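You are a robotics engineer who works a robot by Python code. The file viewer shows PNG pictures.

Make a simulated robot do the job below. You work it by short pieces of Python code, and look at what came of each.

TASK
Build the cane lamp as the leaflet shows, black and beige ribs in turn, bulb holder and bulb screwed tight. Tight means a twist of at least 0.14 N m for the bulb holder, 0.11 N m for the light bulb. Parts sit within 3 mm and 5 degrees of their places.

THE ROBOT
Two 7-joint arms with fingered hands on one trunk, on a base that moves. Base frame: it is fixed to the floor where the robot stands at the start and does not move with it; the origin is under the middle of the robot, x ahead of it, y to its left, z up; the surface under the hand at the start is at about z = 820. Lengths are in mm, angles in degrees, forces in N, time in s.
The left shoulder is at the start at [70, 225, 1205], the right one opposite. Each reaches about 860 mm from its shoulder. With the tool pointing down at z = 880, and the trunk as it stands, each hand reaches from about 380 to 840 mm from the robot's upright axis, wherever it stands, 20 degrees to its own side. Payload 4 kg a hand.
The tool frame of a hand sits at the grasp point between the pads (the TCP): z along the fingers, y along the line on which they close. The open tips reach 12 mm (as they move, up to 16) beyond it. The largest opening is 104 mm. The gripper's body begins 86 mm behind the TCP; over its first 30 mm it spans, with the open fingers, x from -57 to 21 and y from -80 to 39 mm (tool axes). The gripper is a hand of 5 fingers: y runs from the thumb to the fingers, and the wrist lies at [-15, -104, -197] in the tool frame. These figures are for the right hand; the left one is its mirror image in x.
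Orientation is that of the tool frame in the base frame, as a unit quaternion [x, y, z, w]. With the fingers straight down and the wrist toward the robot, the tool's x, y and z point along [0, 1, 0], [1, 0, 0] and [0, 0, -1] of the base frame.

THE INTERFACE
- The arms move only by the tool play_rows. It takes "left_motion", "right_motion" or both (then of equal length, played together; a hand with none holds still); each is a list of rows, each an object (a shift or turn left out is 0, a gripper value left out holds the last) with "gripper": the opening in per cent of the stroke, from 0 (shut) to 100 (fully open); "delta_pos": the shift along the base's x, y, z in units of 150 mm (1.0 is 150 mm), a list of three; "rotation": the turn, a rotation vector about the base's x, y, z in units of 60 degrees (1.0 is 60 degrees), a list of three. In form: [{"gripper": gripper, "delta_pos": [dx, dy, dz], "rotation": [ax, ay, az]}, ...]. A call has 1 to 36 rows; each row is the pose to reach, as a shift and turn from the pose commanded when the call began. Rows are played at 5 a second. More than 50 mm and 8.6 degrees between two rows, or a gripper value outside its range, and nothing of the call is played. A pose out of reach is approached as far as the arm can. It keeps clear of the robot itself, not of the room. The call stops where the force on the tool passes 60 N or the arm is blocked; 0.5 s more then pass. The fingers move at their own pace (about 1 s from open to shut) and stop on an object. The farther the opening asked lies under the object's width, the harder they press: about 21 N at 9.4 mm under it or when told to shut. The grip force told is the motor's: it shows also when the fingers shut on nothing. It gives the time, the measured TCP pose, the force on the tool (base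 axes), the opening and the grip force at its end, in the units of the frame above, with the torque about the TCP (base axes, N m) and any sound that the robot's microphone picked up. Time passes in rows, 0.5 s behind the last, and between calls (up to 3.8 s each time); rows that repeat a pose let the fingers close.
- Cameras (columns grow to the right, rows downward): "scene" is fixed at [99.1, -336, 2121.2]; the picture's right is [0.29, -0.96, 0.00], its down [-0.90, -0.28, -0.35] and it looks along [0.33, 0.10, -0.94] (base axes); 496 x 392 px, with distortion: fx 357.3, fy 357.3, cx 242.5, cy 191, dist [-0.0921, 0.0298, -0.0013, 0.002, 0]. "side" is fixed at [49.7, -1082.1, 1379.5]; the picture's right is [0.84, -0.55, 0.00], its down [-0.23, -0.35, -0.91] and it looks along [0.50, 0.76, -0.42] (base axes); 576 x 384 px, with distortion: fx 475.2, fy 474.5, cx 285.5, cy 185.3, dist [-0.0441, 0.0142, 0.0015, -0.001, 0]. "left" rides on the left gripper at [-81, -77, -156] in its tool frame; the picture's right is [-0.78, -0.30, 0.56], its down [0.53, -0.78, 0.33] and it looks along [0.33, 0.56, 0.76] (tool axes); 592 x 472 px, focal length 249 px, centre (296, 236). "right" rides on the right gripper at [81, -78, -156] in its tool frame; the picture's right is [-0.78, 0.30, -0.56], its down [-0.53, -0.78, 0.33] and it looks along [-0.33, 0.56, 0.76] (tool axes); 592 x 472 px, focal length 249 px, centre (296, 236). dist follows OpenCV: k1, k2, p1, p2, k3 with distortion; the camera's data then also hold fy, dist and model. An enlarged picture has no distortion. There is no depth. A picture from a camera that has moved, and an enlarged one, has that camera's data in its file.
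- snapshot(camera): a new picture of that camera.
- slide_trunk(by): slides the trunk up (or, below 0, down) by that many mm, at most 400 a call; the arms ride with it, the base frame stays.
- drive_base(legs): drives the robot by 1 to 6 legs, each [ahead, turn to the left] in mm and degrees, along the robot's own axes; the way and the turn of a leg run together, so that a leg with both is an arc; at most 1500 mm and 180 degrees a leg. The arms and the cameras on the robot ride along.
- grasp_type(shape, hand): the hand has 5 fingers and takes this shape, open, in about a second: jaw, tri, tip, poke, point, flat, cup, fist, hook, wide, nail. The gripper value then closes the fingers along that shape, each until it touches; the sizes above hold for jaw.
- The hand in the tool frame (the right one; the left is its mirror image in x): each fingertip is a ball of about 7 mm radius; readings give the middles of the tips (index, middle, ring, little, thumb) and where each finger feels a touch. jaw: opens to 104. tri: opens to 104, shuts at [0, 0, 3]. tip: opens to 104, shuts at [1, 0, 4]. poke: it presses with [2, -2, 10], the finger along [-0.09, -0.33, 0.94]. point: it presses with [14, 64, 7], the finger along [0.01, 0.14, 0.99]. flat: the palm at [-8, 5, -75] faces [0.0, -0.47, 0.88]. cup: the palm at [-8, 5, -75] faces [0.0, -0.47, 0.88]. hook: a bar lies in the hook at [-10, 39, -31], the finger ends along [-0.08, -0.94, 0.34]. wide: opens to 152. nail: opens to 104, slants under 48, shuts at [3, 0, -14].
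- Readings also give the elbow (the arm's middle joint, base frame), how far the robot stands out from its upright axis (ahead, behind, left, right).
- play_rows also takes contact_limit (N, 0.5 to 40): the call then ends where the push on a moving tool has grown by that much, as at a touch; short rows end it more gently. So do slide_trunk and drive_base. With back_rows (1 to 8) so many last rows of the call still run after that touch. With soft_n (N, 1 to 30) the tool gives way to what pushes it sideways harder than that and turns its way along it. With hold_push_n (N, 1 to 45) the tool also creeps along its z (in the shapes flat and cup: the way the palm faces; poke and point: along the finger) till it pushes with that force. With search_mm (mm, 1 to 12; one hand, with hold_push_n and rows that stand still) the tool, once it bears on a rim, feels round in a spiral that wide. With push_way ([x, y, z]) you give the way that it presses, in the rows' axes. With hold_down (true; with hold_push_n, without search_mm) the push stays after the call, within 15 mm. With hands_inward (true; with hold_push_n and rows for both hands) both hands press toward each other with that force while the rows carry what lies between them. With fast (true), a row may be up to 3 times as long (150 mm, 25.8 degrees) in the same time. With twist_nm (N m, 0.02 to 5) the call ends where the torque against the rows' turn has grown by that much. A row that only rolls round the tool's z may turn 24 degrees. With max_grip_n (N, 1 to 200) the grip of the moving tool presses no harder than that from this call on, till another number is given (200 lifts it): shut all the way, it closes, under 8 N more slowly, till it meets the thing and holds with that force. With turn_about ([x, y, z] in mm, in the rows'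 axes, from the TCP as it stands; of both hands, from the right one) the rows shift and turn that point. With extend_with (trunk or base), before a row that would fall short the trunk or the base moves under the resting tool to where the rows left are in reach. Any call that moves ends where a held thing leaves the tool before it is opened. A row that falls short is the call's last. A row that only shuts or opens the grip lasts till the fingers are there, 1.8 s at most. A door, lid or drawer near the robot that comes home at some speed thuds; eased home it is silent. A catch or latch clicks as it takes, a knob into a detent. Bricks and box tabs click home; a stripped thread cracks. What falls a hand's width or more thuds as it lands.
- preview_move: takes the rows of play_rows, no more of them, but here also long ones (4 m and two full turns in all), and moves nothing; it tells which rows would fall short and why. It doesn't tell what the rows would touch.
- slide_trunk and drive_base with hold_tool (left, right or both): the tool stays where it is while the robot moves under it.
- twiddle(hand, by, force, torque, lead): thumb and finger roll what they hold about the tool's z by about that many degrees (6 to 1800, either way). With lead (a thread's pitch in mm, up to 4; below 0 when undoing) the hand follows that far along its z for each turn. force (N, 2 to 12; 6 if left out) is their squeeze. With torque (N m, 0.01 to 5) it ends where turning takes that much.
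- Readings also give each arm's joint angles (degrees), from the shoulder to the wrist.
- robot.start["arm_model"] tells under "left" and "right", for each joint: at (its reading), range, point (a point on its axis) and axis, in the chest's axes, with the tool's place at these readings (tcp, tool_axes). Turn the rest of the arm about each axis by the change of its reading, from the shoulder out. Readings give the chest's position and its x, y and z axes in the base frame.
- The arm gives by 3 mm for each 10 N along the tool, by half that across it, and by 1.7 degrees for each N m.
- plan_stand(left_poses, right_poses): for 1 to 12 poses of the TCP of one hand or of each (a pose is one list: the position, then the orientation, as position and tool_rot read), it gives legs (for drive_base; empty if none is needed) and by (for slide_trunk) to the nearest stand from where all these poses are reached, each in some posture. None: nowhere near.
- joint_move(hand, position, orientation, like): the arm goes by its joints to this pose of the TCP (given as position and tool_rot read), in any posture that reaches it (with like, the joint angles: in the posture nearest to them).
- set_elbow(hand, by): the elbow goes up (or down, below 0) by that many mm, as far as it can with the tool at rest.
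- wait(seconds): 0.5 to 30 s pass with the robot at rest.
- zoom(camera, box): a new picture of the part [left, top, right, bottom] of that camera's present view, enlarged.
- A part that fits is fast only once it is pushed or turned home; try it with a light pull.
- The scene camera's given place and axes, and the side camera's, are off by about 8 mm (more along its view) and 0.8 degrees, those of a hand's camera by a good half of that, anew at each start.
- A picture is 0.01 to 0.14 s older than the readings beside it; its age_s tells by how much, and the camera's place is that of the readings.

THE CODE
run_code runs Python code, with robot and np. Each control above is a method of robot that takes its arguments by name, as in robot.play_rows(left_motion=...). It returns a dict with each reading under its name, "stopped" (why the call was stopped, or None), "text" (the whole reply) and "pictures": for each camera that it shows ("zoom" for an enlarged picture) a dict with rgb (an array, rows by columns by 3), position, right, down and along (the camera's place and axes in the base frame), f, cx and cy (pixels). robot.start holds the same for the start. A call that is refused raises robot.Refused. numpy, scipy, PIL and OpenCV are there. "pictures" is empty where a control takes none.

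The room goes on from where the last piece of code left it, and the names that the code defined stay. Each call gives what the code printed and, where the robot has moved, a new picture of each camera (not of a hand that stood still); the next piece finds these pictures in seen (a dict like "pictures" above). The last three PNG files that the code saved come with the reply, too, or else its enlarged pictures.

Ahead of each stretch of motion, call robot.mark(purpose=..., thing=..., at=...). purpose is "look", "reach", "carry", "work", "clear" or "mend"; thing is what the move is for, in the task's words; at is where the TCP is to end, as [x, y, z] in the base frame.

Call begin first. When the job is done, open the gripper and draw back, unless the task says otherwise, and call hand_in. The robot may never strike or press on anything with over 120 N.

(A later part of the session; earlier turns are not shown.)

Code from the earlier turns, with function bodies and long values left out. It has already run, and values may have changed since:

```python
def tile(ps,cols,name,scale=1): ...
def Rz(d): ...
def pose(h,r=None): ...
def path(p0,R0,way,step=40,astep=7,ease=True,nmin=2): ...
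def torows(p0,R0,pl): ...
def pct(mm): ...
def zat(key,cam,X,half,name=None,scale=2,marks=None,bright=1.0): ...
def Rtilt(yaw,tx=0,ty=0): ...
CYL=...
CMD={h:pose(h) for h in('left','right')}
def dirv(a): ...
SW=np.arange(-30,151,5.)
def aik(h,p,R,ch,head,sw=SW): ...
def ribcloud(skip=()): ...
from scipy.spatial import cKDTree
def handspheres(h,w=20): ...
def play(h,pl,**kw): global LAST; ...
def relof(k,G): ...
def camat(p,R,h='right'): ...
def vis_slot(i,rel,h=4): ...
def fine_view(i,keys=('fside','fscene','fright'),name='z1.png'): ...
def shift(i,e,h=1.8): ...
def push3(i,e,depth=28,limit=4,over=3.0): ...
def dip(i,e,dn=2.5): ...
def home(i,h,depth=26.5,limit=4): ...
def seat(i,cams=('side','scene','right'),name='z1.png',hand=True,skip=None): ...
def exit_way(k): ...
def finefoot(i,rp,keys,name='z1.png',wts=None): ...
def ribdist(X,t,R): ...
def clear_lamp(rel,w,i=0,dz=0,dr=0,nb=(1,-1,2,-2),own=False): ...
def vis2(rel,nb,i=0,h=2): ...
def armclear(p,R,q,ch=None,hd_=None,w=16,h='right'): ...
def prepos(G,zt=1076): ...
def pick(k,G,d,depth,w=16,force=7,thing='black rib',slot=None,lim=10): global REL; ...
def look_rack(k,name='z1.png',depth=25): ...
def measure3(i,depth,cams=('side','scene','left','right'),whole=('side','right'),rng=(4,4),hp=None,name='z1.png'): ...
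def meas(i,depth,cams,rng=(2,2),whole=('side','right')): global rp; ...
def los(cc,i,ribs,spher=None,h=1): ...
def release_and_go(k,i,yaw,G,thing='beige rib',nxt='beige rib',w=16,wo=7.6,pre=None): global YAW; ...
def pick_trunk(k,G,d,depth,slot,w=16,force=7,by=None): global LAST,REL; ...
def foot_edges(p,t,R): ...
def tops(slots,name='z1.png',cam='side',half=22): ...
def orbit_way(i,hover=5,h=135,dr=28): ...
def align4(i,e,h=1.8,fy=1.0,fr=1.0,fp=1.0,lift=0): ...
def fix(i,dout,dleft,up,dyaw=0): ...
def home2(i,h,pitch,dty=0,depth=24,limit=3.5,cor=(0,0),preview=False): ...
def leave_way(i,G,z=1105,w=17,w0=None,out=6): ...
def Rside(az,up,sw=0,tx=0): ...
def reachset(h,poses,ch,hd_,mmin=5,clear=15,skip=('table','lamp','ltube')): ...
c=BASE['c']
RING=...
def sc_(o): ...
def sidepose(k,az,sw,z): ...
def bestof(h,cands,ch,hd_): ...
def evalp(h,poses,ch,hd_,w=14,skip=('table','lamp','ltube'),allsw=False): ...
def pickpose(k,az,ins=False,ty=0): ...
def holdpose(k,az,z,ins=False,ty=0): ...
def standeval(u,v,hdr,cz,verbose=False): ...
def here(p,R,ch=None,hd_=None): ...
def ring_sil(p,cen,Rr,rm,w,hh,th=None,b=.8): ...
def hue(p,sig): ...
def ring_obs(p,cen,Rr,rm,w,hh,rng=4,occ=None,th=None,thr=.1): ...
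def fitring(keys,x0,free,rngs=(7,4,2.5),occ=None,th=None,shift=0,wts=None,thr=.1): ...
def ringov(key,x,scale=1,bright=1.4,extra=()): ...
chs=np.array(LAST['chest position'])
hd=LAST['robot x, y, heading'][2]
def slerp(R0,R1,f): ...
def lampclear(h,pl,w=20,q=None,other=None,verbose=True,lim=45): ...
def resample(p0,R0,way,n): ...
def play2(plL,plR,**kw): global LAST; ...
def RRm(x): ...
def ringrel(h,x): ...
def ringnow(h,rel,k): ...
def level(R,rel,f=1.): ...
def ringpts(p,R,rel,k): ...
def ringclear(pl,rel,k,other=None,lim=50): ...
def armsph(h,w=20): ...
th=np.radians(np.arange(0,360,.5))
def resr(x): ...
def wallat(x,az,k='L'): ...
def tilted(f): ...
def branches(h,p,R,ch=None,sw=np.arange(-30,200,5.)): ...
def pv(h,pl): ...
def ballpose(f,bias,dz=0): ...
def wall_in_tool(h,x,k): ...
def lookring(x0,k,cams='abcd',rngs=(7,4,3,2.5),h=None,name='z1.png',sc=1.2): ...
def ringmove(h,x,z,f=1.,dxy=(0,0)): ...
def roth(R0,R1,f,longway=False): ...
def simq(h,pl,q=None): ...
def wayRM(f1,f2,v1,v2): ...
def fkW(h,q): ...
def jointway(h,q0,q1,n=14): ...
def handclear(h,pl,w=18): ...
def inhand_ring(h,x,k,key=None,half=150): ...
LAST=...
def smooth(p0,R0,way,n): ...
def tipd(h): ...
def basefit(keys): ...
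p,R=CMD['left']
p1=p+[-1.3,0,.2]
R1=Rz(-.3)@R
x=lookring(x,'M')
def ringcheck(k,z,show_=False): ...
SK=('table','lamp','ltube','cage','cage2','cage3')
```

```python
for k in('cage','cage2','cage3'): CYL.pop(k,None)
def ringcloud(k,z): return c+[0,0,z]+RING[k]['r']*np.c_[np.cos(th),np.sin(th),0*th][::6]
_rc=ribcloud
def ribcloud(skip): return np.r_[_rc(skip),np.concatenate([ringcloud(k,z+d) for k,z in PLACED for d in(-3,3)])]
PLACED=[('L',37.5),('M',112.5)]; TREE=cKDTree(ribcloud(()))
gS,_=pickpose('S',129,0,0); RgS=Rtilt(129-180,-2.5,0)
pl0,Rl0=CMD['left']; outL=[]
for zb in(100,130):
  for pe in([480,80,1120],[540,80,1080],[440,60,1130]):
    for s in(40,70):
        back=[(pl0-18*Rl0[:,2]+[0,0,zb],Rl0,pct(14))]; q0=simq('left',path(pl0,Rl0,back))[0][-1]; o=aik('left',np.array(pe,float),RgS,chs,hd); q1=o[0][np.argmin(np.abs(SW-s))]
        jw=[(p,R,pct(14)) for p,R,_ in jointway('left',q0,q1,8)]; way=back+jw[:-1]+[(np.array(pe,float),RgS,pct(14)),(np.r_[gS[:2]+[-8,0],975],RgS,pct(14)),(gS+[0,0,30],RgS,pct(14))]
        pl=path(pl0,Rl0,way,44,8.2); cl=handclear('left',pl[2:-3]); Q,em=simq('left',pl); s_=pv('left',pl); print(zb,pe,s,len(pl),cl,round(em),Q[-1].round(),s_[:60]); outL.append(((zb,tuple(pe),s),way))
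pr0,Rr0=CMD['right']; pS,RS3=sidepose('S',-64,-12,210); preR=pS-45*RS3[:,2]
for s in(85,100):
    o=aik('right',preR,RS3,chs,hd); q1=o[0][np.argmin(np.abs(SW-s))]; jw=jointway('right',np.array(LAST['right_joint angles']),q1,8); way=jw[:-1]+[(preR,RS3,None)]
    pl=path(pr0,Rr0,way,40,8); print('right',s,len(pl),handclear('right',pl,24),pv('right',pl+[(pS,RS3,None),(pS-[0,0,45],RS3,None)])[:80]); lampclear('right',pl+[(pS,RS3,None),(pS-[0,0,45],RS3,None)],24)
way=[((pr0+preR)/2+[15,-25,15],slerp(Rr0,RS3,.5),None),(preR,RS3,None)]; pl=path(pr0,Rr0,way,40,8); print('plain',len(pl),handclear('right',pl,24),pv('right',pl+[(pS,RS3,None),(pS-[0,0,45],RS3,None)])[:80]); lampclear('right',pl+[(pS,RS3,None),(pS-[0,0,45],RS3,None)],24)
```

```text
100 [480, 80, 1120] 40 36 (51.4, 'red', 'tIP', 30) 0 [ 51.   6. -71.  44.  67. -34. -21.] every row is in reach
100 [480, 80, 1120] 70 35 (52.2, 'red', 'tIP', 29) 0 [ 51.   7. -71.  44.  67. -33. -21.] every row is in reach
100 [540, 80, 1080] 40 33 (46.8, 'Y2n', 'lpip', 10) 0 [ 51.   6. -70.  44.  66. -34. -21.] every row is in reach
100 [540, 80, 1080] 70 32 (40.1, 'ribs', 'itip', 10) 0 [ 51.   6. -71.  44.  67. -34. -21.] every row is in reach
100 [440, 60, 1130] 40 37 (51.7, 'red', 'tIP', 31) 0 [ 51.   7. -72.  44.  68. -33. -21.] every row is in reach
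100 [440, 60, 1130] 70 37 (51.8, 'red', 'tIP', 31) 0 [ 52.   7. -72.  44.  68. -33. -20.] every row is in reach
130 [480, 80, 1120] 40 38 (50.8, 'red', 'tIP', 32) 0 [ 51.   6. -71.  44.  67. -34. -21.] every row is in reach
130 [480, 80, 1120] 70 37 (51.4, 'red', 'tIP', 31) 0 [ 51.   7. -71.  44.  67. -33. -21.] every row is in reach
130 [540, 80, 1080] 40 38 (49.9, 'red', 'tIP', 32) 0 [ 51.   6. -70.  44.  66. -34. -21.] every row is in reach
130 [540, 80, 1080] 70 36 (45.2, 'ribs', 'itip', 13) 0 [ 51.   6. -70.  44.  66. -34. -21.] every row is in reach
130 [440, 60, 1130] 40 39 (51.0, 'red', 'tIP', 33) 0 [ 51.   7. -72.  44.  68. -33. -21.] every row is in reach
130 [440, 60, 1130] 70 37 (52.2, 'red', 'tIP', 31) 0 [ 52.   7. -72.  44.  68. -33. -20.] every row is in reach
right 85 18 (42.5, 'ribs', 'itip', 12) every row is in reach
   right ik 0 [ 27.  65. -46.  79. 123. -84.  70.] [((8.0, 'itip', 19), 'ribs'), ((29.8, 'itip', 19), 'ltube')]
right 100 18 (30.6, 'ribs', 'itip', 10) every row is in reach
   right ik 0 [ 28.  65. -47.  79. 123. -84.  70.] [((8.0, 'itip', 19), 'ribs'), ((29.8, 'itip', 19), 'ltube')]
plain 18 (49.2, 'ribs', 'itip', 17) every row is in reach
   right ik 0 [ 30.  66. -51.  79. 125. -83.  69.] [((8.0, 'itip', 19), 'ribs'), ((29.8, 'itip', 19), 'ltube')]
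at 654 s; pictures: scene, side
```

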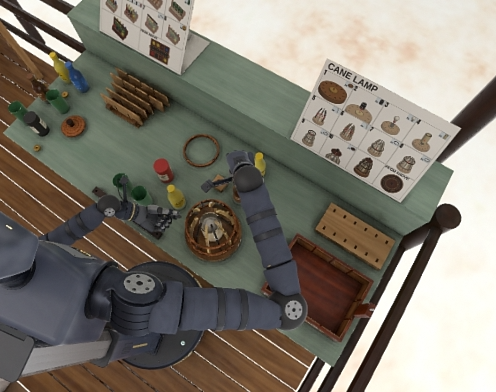

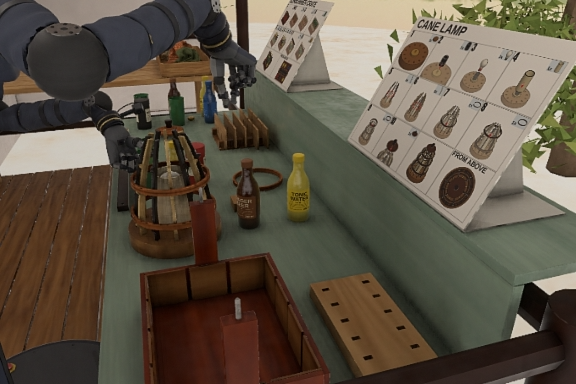

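```python
wayL=dict(outL)[(100,(480,80,1120),70)]; plL=path(pl0,Rl0,wayL,44,8.2)
plR=resample(pr0,Rr0,[((pr0+preR)/2+[15,-25,15],slerp(Rr0,RS3,.5),pct(26)),(preR,RS3,pct(26))],21); n=len(plL)
lampclear('left',plL+[(gS,RgS,None)],14)
dmin=1e9
for j in range(n):
    a=plL[j]; b=plR[min(j,len(plR)-1)]; XA,ra,_=handspheres('left',14); XB,rb,_=handspheres('right',26); dmin=min(dmin,(np.linalg.norm((XA@a[1].T+a[0])[:,None]-(XB@b[1].T+b[0])[None],axis=2)-ra[:,None]-rb[None]).min())
s=robot.preview_move(left_motion=torows(*CMD['left'],plL),right_motion=torows(*CMD['right'],plR+[plR[-1]]*(n-len(plR))))['text'].split('\n')[0]; print(n,dmin,s)
if s.startswith('every') and dmin>30:
    robot.mark(purpose='reach',thing='small ring',at=gS.tolist()); r=play2(plL,plR)
    zat('a','left',np.r_[RING['S']['c'],825],125,None); x=fitring(['a'],[*RING['S']['c'],825.5,0,0,69.1,6.3,12],[0,1,2],thr=.045); print(wall_in_tool('left',x,'S').round(1)); tile([ringov('a',x,1.2)],1,'z1.png')
```

```text
left ik 0 [ 50.   2. -69.  34.  73. -30. -32.] [((17.9, 'flange', 35), 'red'), ((30.2, 'itip', 0), 'ribs')]
35 197.86920444031415 every row is in reach
left t 662.0 p [630.4  71.5 858.9] yaw -51.2 z [ 0.03 -0.03 -1.  ] F [0.3, 0.0, -0.5] M [-0.02, 0.03, 0.01] w 11.3 gf 0.1 stop: None
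   | left joints allow a turn about the tool's z of: [0.0, 0.0]
   | right joints allow a turn about the tool's z of: [40.0, -140.0]
   q [51.9, 7.4, -73.3, 45.6, 68.2, -32.9, -19.7] elbow [338.8, 344.3, 1162.5]
right t 662.0 p [ 403.5 -251.6 1061.1] yaw -109.5 z [-0.24  0.97 -0.  ] F [-0.1, 0.4, -0.2] M [0.03, -0.01, -0.01] w 23.6 gf 0.1 stop: None
   | left joints allow a turn about the tool's z of: [0.0, 0.0]
   | right joints allow a turn about the tool's z of: [40.0, -140.0]
   q [30.2, 66.9, -41.8, 74.8, 123.3, -93.1, 70.2] elbow [137.2, -421.8, 1246.3]
  ring [674.16  18.45 827.42   0.     0.    69.1    6.3   12.  ] n [162] med 0.08 
[ 0.6 -1.7 31.4]
at 662 s; pictures: scene, right, left, side, z1.png
```

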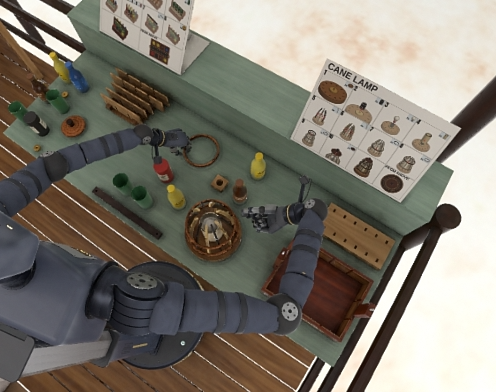

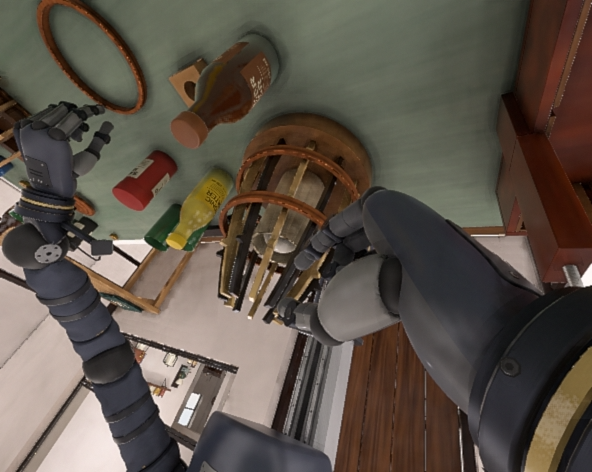

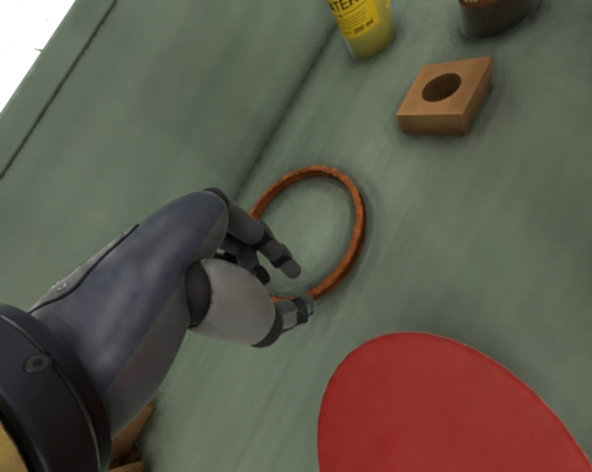

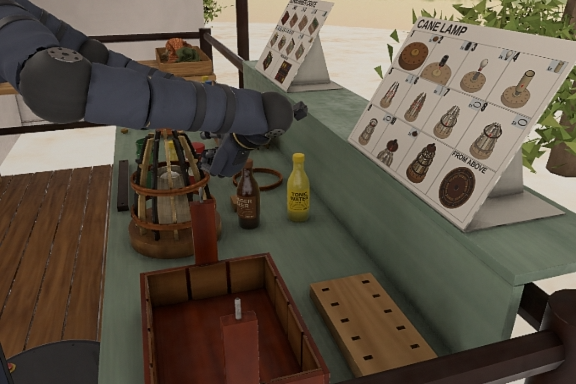

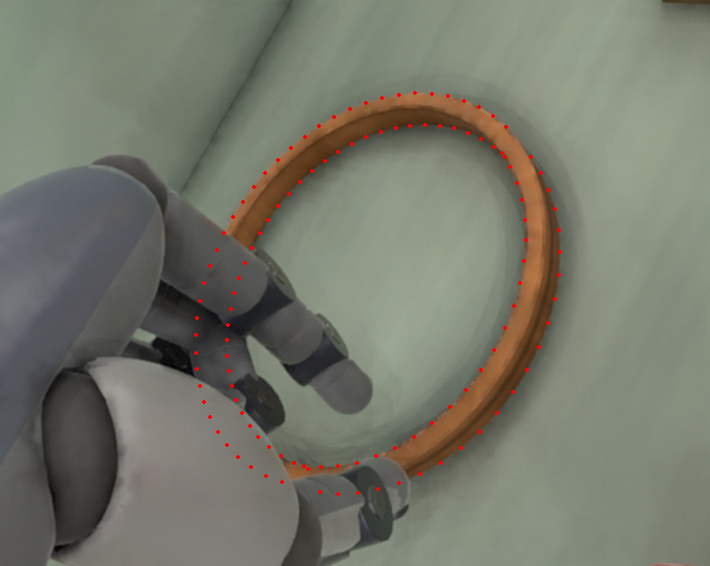

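```python
p,R=CMD['left']; wS=x[:3]+69.1*dirv(129); p1=np.r_[(wS-R@[0,-.5,6.])[:2]+(p-pose('left')[0])[:2]*.5,833.]; print(p,p1)
r=play('left',[(p+(p1-p)*f,R,None) for f in(.25,.55,.78)]+[(p1+[0,0,z],R,None) for z in(3.4,2.4)])
r=play('left',[(p1+[0,0,z],R,None) for z in(1.4,.6,-.2,-1,-1.8,-2.6,-3.4)],contact_limit=4); tipd('left')
p,R=CMD['left']; r=play('left',[(p+[0,0,-.6],R,None),(p+[0,0,-1.],R,0)]+[(p+[0,0,-1.6],R,0)]*3,max_grip_n=10); tipd('left')
zat('a','left',x[:3],115,None); x=fitring(['a'],x,[0,1,2,3,4],thr=.045); print('wall in tool',wall_in_tool('left',x,'S').round(1))
p,R=pose('left'); T_=(np.array(r['left_fingertips'])@R.T+p)[[0,4]]; zat('e','left',p,50,None); zat('f','right',p,49,None)
tile([ringov(k,x,1.2,extra=[T_]) for k in 'ef'],2,'z1.png')
```

```text
[630.55  71.36 859.67] [630.9  71.9 833. ]
left t 663.2 p [630.   71.6 835.1] yaw -51.2 z [ 0.03 -0.04 -1.  ] F [-0.2, 0.4, 0.7] M [-0.01, 0.01, 0.01] w 11.3 gf 0.0 stop: None
   | left joints allow a turn about the tool's z of: [0.0, 0.0]
left t 665.1 p [631.1  71.1 833.9] yaw -51.0 z [ 0.03 -0.03 -1.  ] F [0.6, 0.7, 0.5] M [0.01, 0.05, 0.0] w 12.3 gf 0.0 stop: stopped in row 7 (left hand): the force on the tool changed by as much as was asked; the commanded pose now lies on the row's line, as far along as the tool got
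   | left_touch: [-, -, -, -, [-3.8, -17.5, 12.1]]
   | left joints allow a turn about the tool's z of: [0.0, 0.0]
   | stopped in row 7 (left hand): the force on the tool changed by as much as was asked; the commanded pose now lies on the row's line, as far along as the tool got
  tips [-0.1 13.5  4.8] [ -0.2 -15.4   3.3] apart 28.9
left t 666.7 p [631.4  71.4 833.4] yaw -51.1 z [ 0.03 -0.04 -1.  ] F [-0.6, 1.5, 3.4] M [0.02, 0.06, -0.02] w 0.0 gf 9.6 stop: None
   | left_mean force: [-0.83, 0.75, 3.28]
   | left_touch: [[-0.2, -0.1, 4.3], -, -, -, [-0.6, -6.8, 5.9]]
   | left joints allow a turn about the tool's z of: [0.0, 0.0]
  tips [-0.9  4.8  3.2] [-0.2 -9.7  3.6] apart 14.5
  ring [672.92  18.14 827.07  -0.04  -0.    69.1    6.3   12.  ] n [155] med 0.09 
wall in tool [ 0.6 -1.8  6.3]
at 667 s; pictures: scene, right, left, side, z1.png
```

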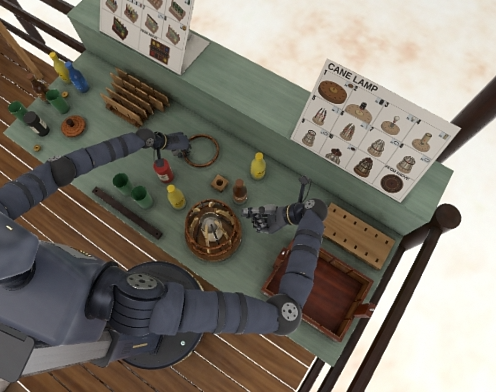

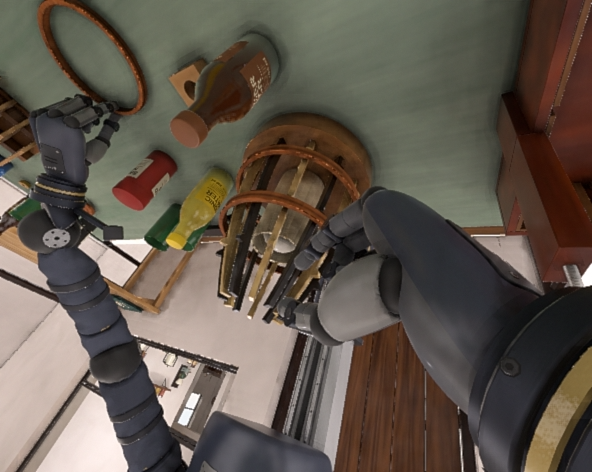

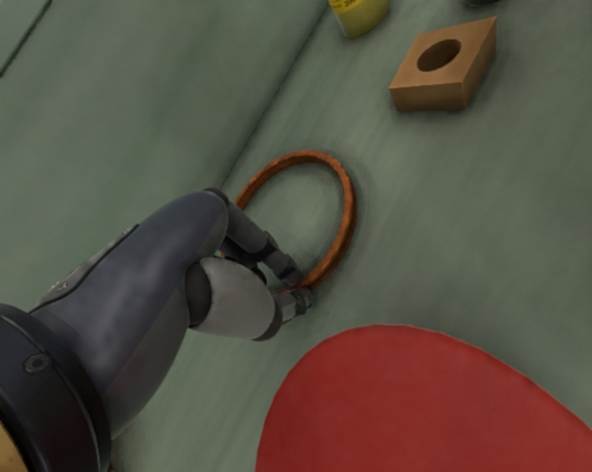

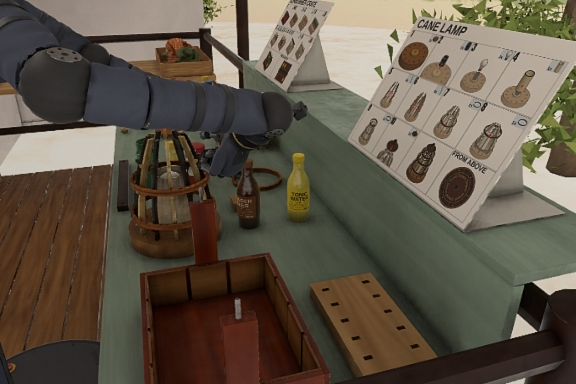

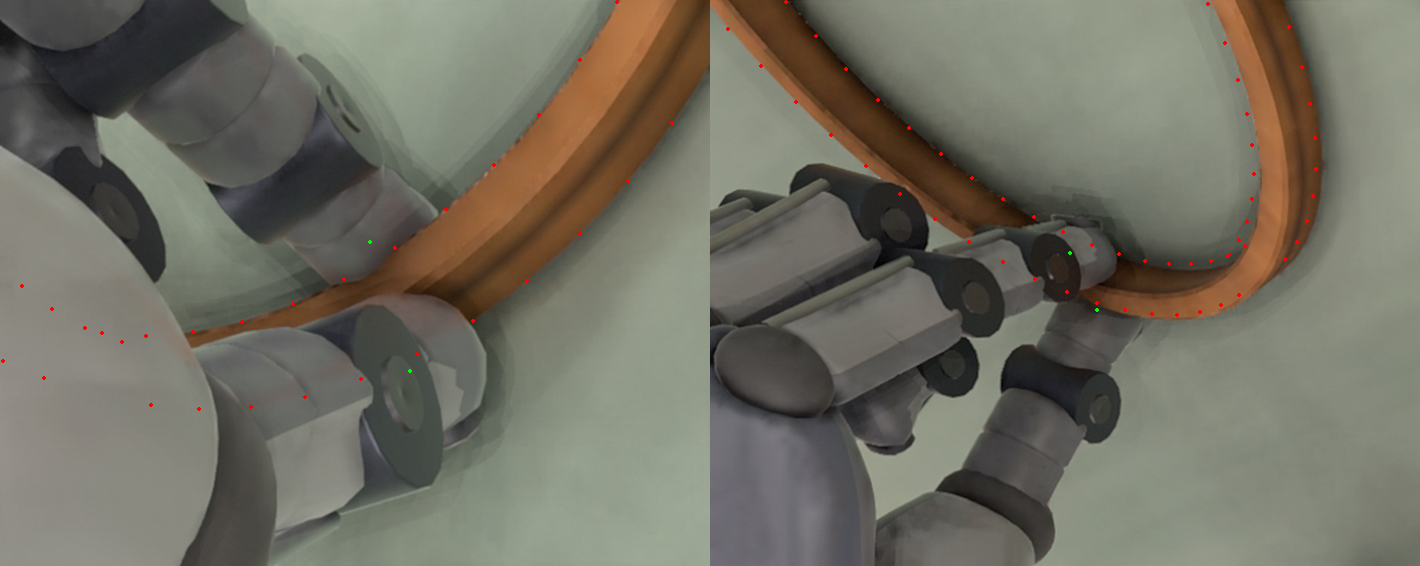

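```python
robot.mark(purpose='carry',thing='small ring',at=holdpose('S',116,217)[0].tolist())
p,R=CMD['left']; r=play('left',smooth(p,R,[(p+[0,0,50],R)],9)); tipd('left')
x0=x.copy(); x0[2]+=43; x0[3:5]=[3.,2.5]; zat('a','left',x0[:3],115,None); x=fitring(['a'],x0,[0,1,2,3,4],rngs=(10,6,4,2.5),thr=.045); x,rel=inhand_ring('left',x,'S',half=115)
p,R=pose('left'); T_=(np.array(r['left_fingertips'])@R.T+p)[[0,4]]; zat('e','left',p,50,None); zat('f','right',p,49,None)
tile([ringov(k,x,1.,extra=[T_]) for k in 'aef'],3,'z1.png')
```

```text
left t 668.7 p [631.5  71.1 881.3] yaw -51.1 z [ 0.03 -0.04 -1.  ] F [-0.5, -0.7, -0.5] M [0.05, 0.0, 0.02] w 0.0 gf 10.0 stop: None
   | left joints allow a turn about the tool's z of: [30.0, 0.0]
  tips [-1.9  1.4  3. ] [ 1.2 -8.2  2.1] apart 10.1
  ring [673.66  18.49 860.37  27.54   1.08  69.1    6.3   12.  ] n [6] med 0.22 
  ring [668.94  16.31 828.42  -0.56   1.52  69.1    6.3   12.  ] n [94] med 0.07 
  wall in tool [  0.34 132.41  59.83] centre [-5.2 63.6 55.9] normal [ 0.03  0.06 -1.  ]
at 669 s; pictures: scene, right, left, side, z1.png
```

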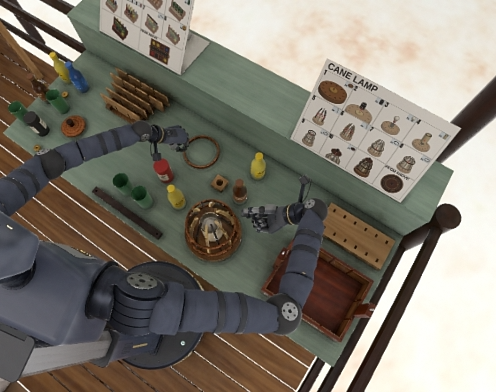

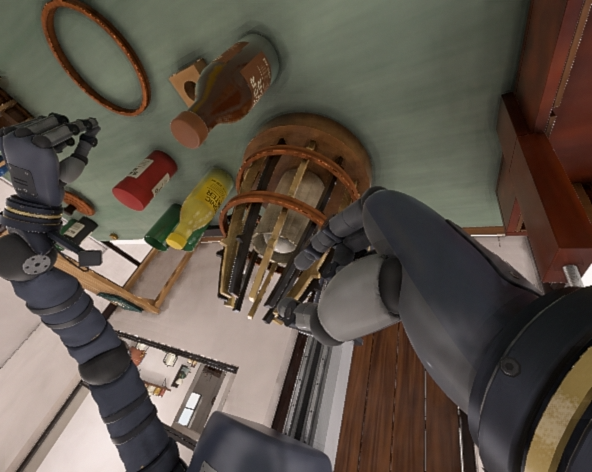

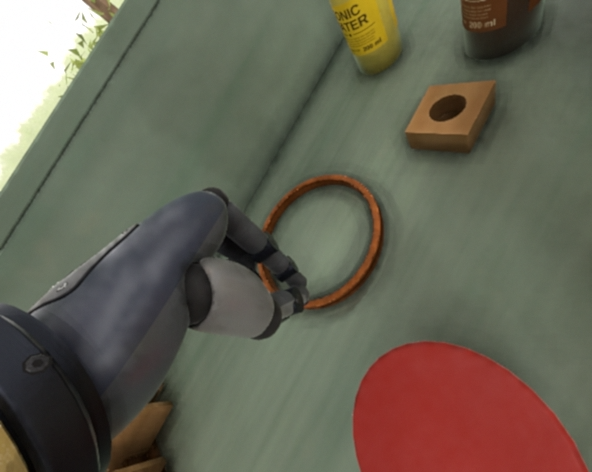

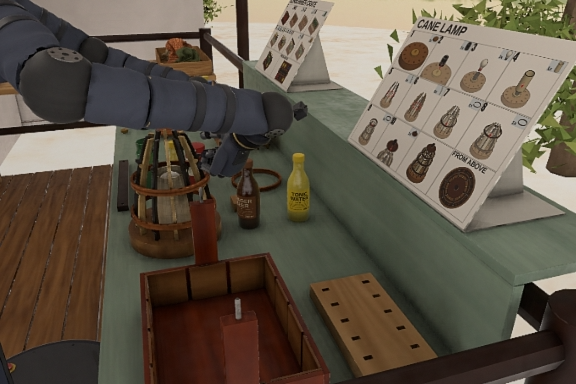

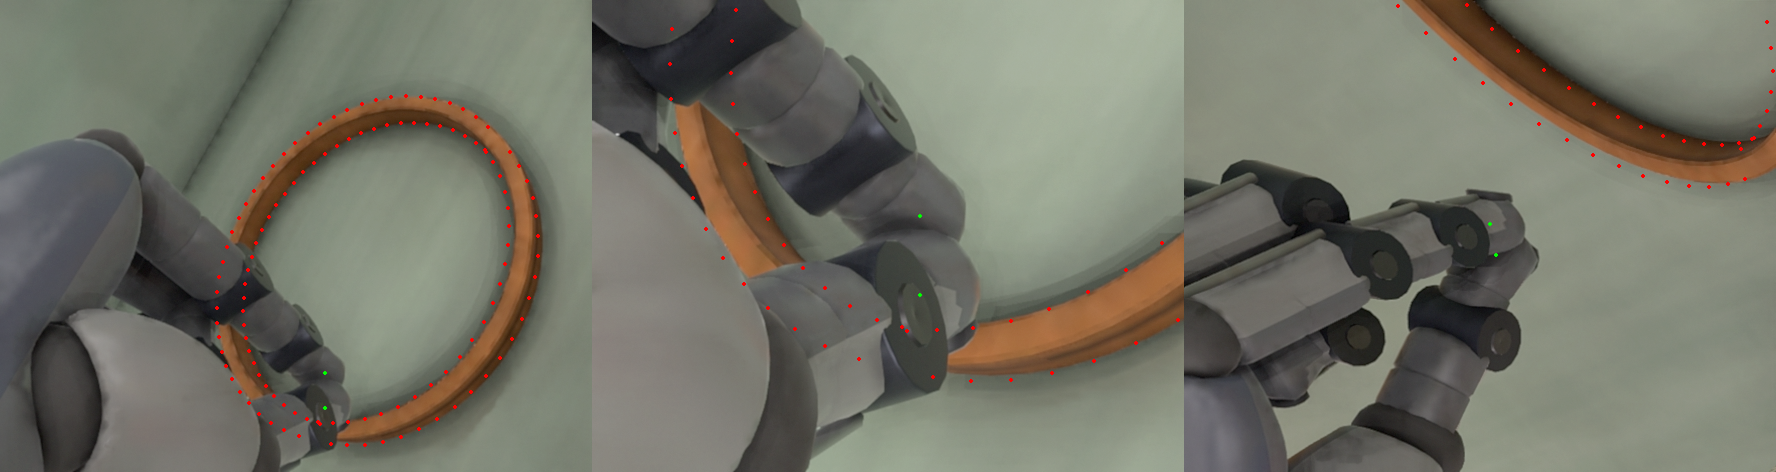

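```python
zat('b','scene',np.r_[RING['S']['c'],825],28,None); xs=fitring(['b'],[*x[:2],825.5,0,0,69.1,6.3,12],[0,1],thr=.045); xa=fitring(['a'],[*x[:2],827.3,0,0,69.1,6.3,12],[0,1,2],thr=.045)
cS=(xs[:2]+xa[:2])/2; p,R=CMD['left']; wS=np.r_[cS,0]+69.1*dirv(129); p1=np.r_[(wS-R@[0,-.6,6.])[:2],833.]; print(p,p1)
robot.mark(purpose='mend',thing='small ring',at=p1.tolist())
r=play('left',[(p+(p1-p)*f,R,pct(15)) for f in(.08,.25,.45,.62,.78,.88)]+[(p1+[0,0,z],R,None) for z in(3.4,2.4)]); tipd('left')
zat('a','left',x[:3],115,None); x=fitring(['a'],xa,[0,1,2],thr=.045); wt=wall_in_tool('left',x,'S'); print('wall in tool',wt.round(1))
```

```text
ring [668.58  14.81 825.5    0.     0.    69.1    6.3   12.  ] n [217] med 0.09 
  ring [668.6   15.04 826.95   0.     0.    69.1    6.3   12.  ] n [193] med 0.08 
[631.21  71.44 882.23] [625.31  68.37 833.  ]
left t 670.5 p [624.9  69.4 835. ] yaw -51.1 z [ 0.03 -0.04 -1.  ] F [0.2, 0.4, 0.3] M [-0.01, 0.01, -0.04] w 13.0 gf 0.1 stop: None
   | left joints allow a turn about the tool's z of: [0.0, 0.0]
  tips [-0.8 14.3  4.1] [ -0.7 -14.5   3.4] apart 28.8
  ring [667.86  14.47 826.56   0.     0.    69.1    6.3   12.  ] n [164] med 0.10 
wall in tool [0.6 0.3 8.5]
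at 671 s; pictures: scene, left, side, 1235_zoom.png, 1237_zoom.png
```

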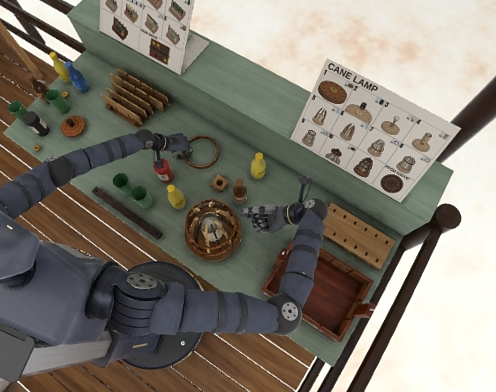

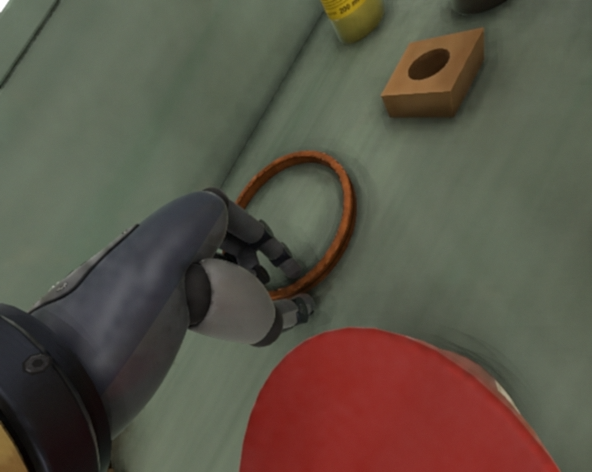

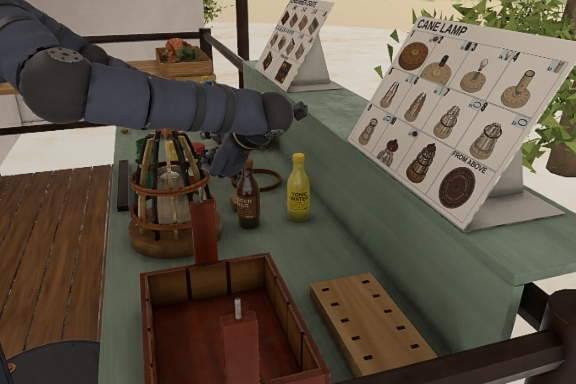

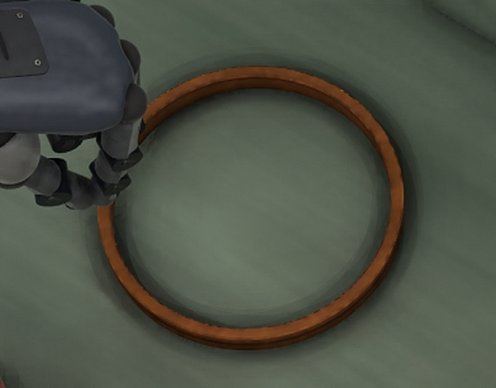

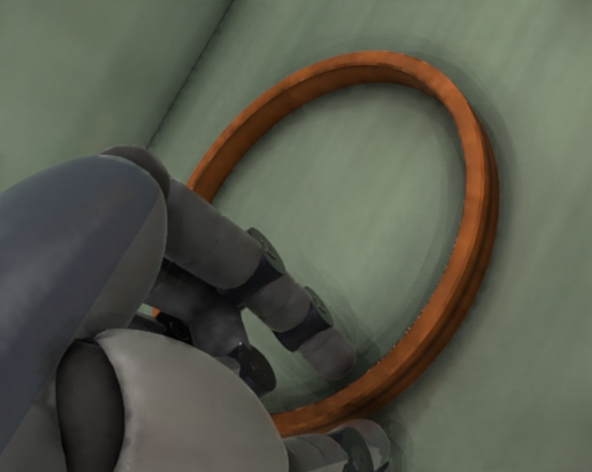

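```python
p,R=CMD['left']; p=p+R@[0,.7,0]
r=play('left',[(p+[0,0,-z],R,None) for z in(.5,1.1,1.7,2.3,2.9,3.5,4.1,4.7)],contact_limit=3); tipd('left')
p,R=CMD['left']; p1=p+[0,0,.45]
r=play('left',[(p1,R,pct(7.5)),(p1,R,None)]); tipd('left')
r=play('left',[(p1+[0,0,-z],R,None) for z in(.6,1.2,1.8,2.4,3.0)],contact_limit=4.5); tipd('left')
p,R=CMD['left']
r=play('left',[(p+[0,0,-.3],R,0)]+[(p+[0,0,-.6],R,0)]*3,max_grip_n=10); tipd('left')
zat('a','left',x[:3],115,None); x=fitring(['a'],x,[0,1,2,3,4],thr=.045); print('wall in tool',wall_in_tool('left',x,'S').round(1))
p,R=pose('left'); T_=(np.array(r['left_fingertips'])@R.T+p)[[0,4]]; zat('e','left',p,50,None); zat('f','right',p,49,None)
tile([ringov(k,x,1.2,extra=[T_]) for k in 'ef'],2,'z1.png')
```

```text
left t 672.2 p [625.8  67.7 833.1] yaw -51.1 z [ 0.03 -0.04 -1.  ] F [0.4, 0.2, 0.9] M [0.02, 0.0, -0.03] w 13.1 gf 0.0 stop: stopped in row 6 (left hand): the force on the tool changed by as much as was asked; the commanded pose now lies on the row's line, as far along as the tool got
   | left_touch: [-, -, -, -, [-3.0, -18.9, 12.2]]
   | left joints allow a turn about the tool's z of: [0.0, 0.0]
   | stopped in row 6 (left hand): the force on the tool changed by as much as was asked; the commanded pose now lies on the row's line, as far along as the tool got
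  tips [-0.8 14.3  4.1] [ -0.7 -14.5   3.4] apart 28.8
left t 673.5 p [625.5  66.8 834.2] yaw -51.1 z [ 0.03 -0.04 -1.  ] F [0.2, 0.3, 0.1] M [-0.02, 0.0, 0.0] w 8.5 gf 6.9 stop: None
   | left_touch: [[-1.0, 3.4, 2.6], -, -, -, [-1.2, -1.1, 1.7]]
   | left joints allow a turn about the tool's z of: [0.0, 0.0]
  tips [-1.   8.1  2.6] [-0.1 -7.1  1.8] apart 15.2
left t 675.4 p [625.5  68.1 833.1] yaw -51.1 z [ 0.03 -0.04 -1.  ] F [0.2, -0.8, 0.4] M [0.01, 0.01, 0.02] w 5.5 gf 2.2 stop: stopped in row 5 (left hand): the force on the tool changed by as much as was asked; the commanded pose now lies on the row's line, as far along as the tool got
   | left_touch: [[-0.2, 2.6, 4.5], -, -, -, [-2.2, -5.5, 5.6]]
   | left joints allow a turn about the tool's z of: [0.0, 0.0]
   | stopped in row 5 (left hand): the force on the tool changed by as much as was asked; the commanded pose now lies on the row's line, as far along as the tool got
  tips [-1.   9.9  4.1] [-0.2 -8.8  3.1] apart 18.7
left t 676.5 p [625.3  68.4 832.8] yaw -51.1 z [ 0.03 -0.04 -1.  ] F [1.0, -1.4, 1.7] M [0.0, -0.02, 0.0] w 2.8 gf 10.2 stop: None
   | left_mean force: [0.45, -0.7, 2.19]
   | left_touch: [[-1.3, 3.3, 3.8], -, -, -, [-1.8, -4.0, 2.7]]
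   | left joints allow a turn about the tool's z of: [0.0, 0.0]
  tips [-0.5  7.4  3.4] [-0.6 -7.9  2.5] apart 15.3
  ring [669.77  13.8  826.72  -0.15   0.01  69.1    6.3   12.  ] n [153] med 0.09 
wall in tool [0.2 1.  6.3]
at 677 s; pictures: scene, right, left, side, z1.png
```

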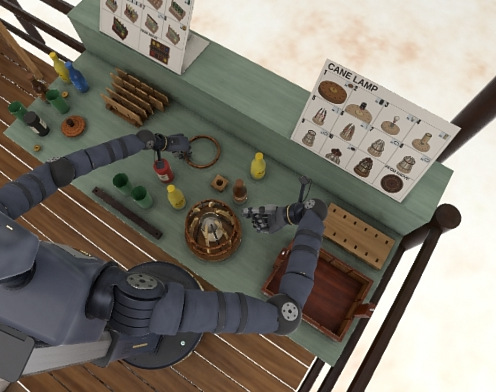

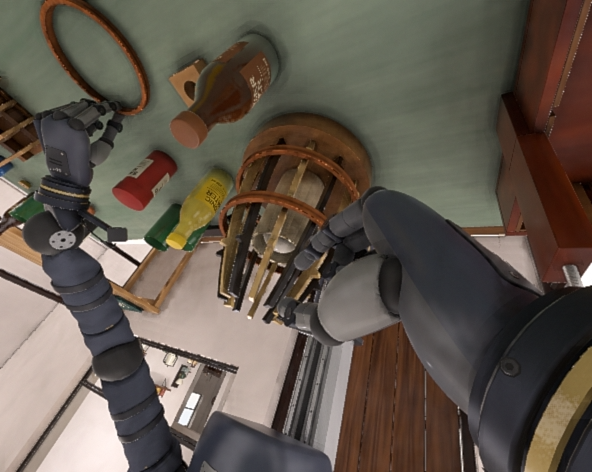

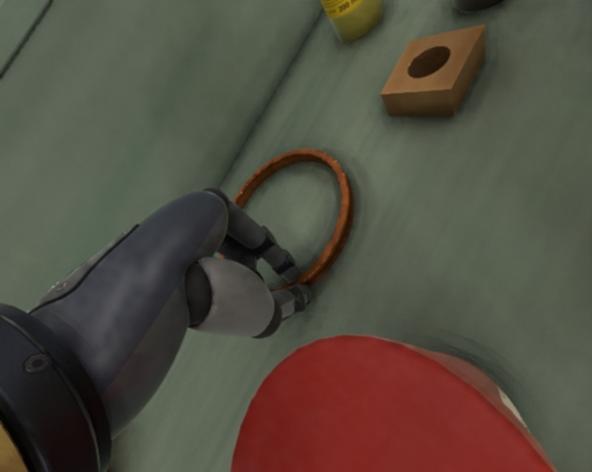

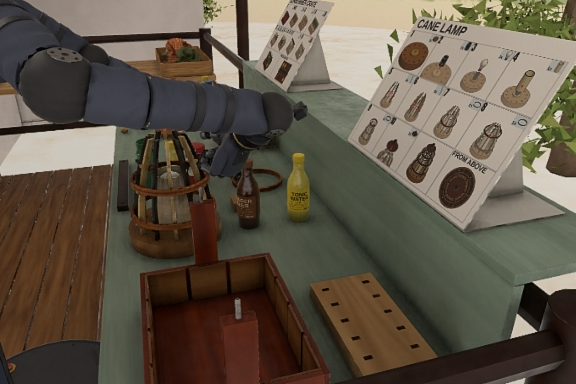

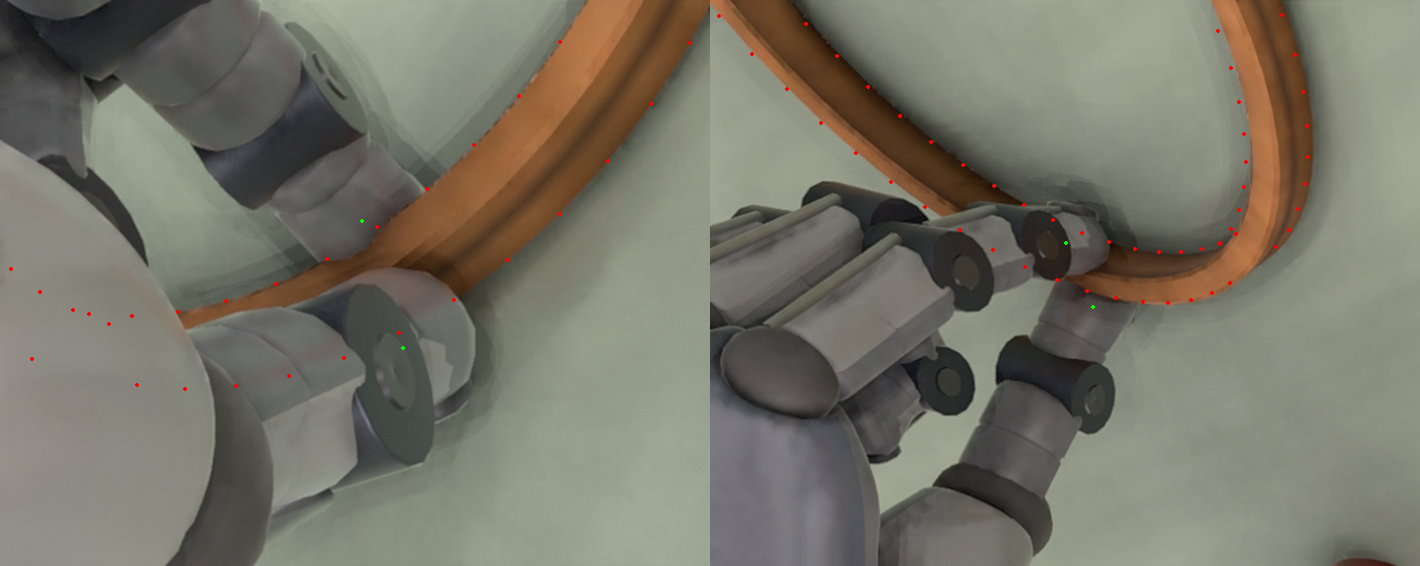

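```python
robot.mark(purpose='carry',thing='small ring',at=holdpose('S',116,217)[0].tolist())
p,R=CMD['left']; r=play('left',smooth(p,R,[(p+[0,0,40],R)],9)); tipd('left')
x0=x.copy(); x0[2]+=35; x0[3:5]=[2.,1.5]; zat('a','left',x0[:3],115,None); x=fitring(['a'],x0,[0,1,2,3,4],rngs=(10,6,4,2.5),thr=.045); x,rel=inhand_ring('left',x,'S',half=115)
p,R=pose('left'); T_=(np.array(r['left_fingertips'])@R.T+p)[[0,4]]; zat('e','left',p,50,None); zat('f','right',p,49,None)
tile([ringov(k,x,1.,extra=[T_]) for k in 'aef'],3,'z1.png')
```

```text
left t 678.5 p [625.3  68.6 870.4] yaw -51.1 z [ 0.03 -0.04 -1.  ] F [0.6, -0.3, -0.6] M [0.02, 0.0, -0.01] w 2.5 gf 10.1 stop: None
   | left_touch: [[-0.5, 2.8, 3.2], -, -, -, [-0.9, -2.5, 3.1]]
   | left joints allow a turn about the tool's z of: [30.0, 0.0]
  tips [-0.5  7.4  3.4] [-0.6 -7.9  2.5] apart 15.3
  ring [669.92  15.28 857.06   5.06   3.12  69.1    6.3   12.  ] n [153] med 0.12 
  ring [669.92  15.28 857.04   5.06   3.14  69.1    6.3   12.  ] n [153] med 0.12 
  wall in tool [0.48 0.5  6.29] centre [ 1.3 68.8 16.6] normal [-0.01  0.15 -0.99]
at 679 s; pictures: scene, right, left, side, z1.png
```

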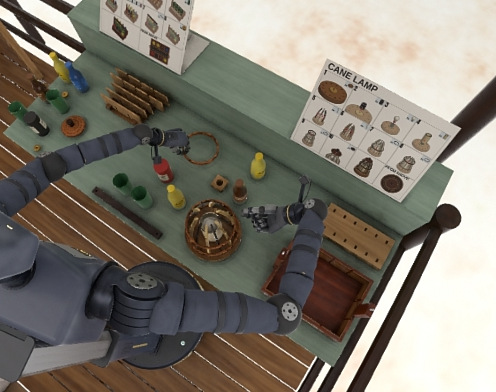

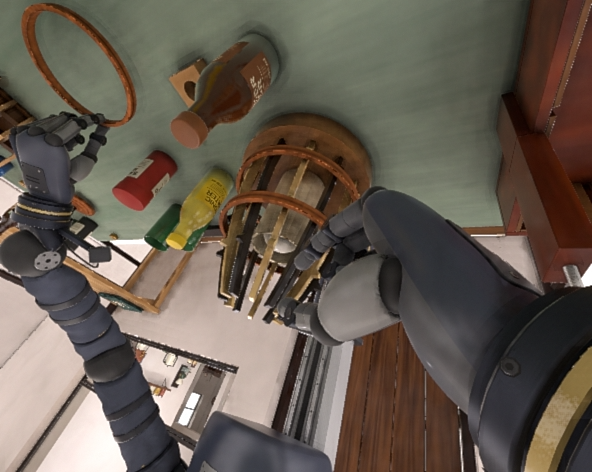

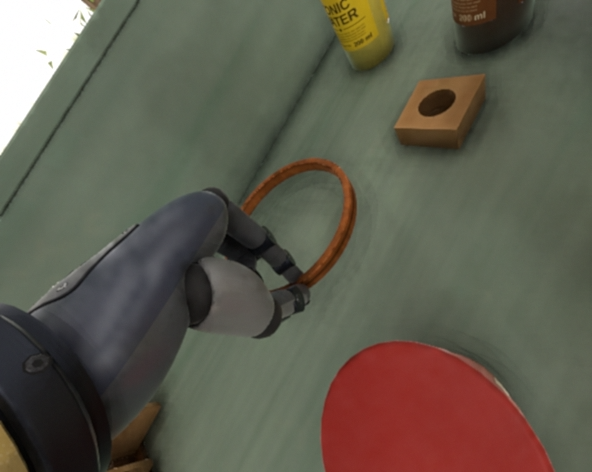

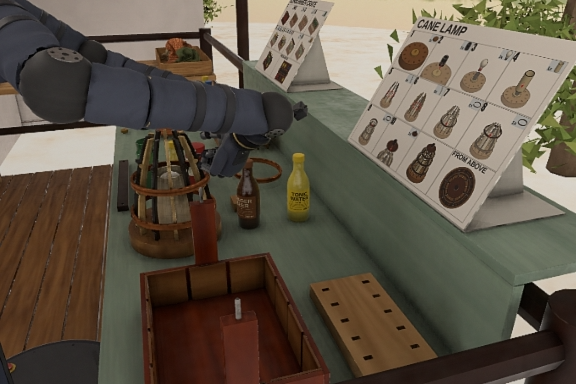

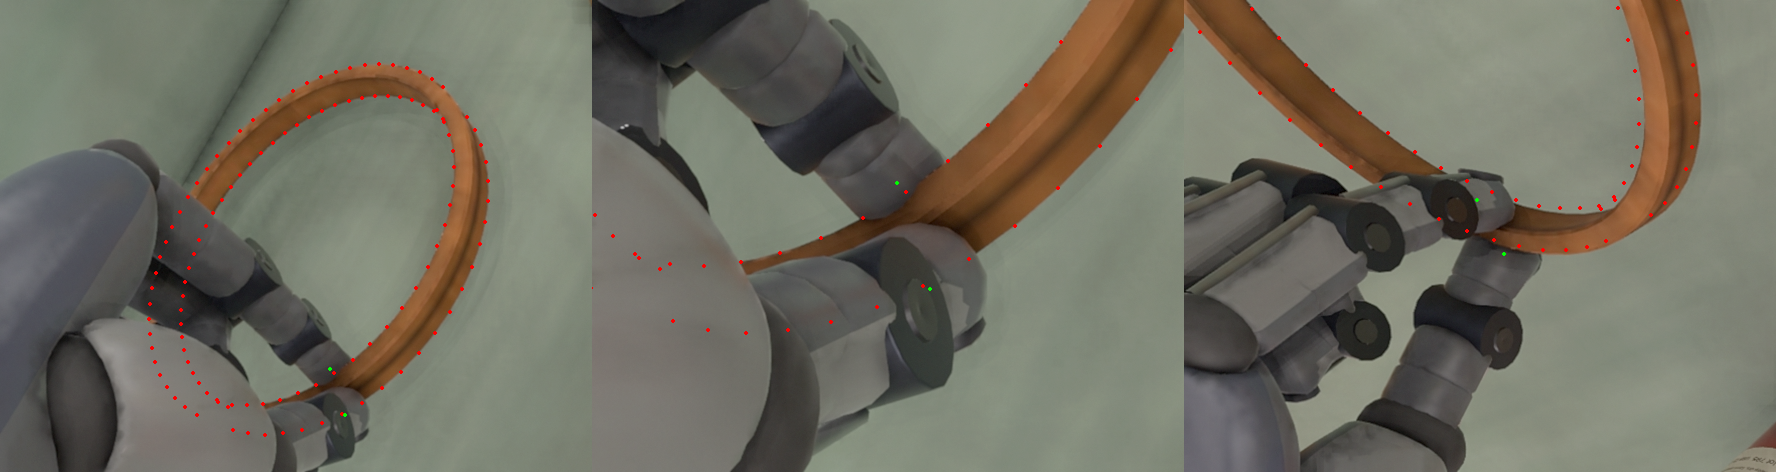

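```python
relS=rel; p,R=CMD['left']; Rl=level(R,relS); RH_=Rz(-13)@Rl; pH=c+[0,0,240]-RH_@relS[0]; pH2=pH-[0,0,30]
w1=[(np.r_[p[:2]+[-2,-8],940],slerp(R,Rl,.3)),(np.r_[p[:2]+[-50,-35],1040],Rz(-3)@Rl)]
w2=[(np.r_[.5*p[:2]+.5*pH[:2],1098],Rz(-7)@Rl),(np.r_[.15*p[:2]+.85*pH[:2],1108],Rz(-11)@Rl),(pH,RH_),(pH2,RH_)]
pl1=smooth(p,R,w1,17); pl2=smooth(*pl1[-1][:2],w2,30); print(np.linalg.norm(np.diff([o[0] for o in pl1+pl2],axis=0),axis=1).max())
ringclear(pl1+pl2,relS,'S',armsph('right',26)); lampclear('left',pl1+pl2,6,other=armsph('right',26))
s=pv('left',pl1+pl2); print(s)
if s.startswith('every'):
    r=play('left',pl1); tipd('left')
    if not r['stopped']:
        x,rel=inhand_ring('left',ringnow('left',relS,'S'),'S',half=115)
        if wall_in_tool('left',x,'S')[2]<8.3 and r['left_grip_width']>1.5:
            r=play('left',pl2); tipd('left'); print(r['left_joint angles'])
            x=lookring(ringnow('left',relS,'S'),'S',h='left')
```

```text
16.071323926666036
   ring [((18.6, 46), 'ribs'), ((30.0, 42), 'other')]
   left ik 0 [ 59.   8. -87. 116.  31. -68.  45.] [((14.0, 'itip', 46), 'ribs'), ((23.9, 'tmeta', 0), 'red')]
every row is in reach
left t 682.3 p [ 576.1   34.  1038.2] yaw -53.6 z [ 0.07 -0.12 -0.99] F [-0.7, 0.3, -0.4] M [0.04, 0.01, -0.02] w 2.4 gf 10.2 stop: None
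   | left_touch: [[-2.5, 2.1, 2.9], -, -, -, [-1.0, -2.4, 3.4]]
   | left joints allow a turn about the tool's z of: [90.0, -120.0]
  tips [-2.8  6.9  4.1] [-0.6 -7.9  3.3] apart 15.0
  ring [ 611.99  -26.49 1033.32   -0.13    0.86   69.1     6.3    12.  ] n [159] med 0.10 
  wall in tool [0.77 0.69 4.63] centre [-6.8 68.7 14.6] normal [-0.    0.14 -0.99]
left t 688.8 p [ 330.7  -79.8 1069.9] yaw -64.0 z [ 0.06 -0.14 -0.99] F [0.8, 0.6, -0.2] M [0.05, -0.03, -0.02] w 2.3 gf 9.7 stop: None
   | left_touch: [[-2.9, 2.4, 3.5], -, -, -, [-2.6, -3.6, 4.3]]
   | left joints allow a turn about the tool's z of: [150.0, -60.0]
  tips [-2.8  6.9  4.1] [-3.4 -7.8  2.6] apart 14.8
[51.8, 6.9, -80.8, 116.7, 28.9, -72.0, 38.4]
  ring [ 365.27 -140.72 1064.52   -2.19    1.42   69.1     6.3    12.  ] n [142, 154, 131, 168] med 0.14 [[-0.1, 0.0], [-0.6, 0.0], [0.1, 0.2], [0.4, -0.2]]
  centre from the lamp axis [  3.1   2.3 211.6] seat 165.5
  wall in the tool [ 0.8 -0.1  6.9]
at 689 s; pictures: scene, right, left, side, z1.png
```

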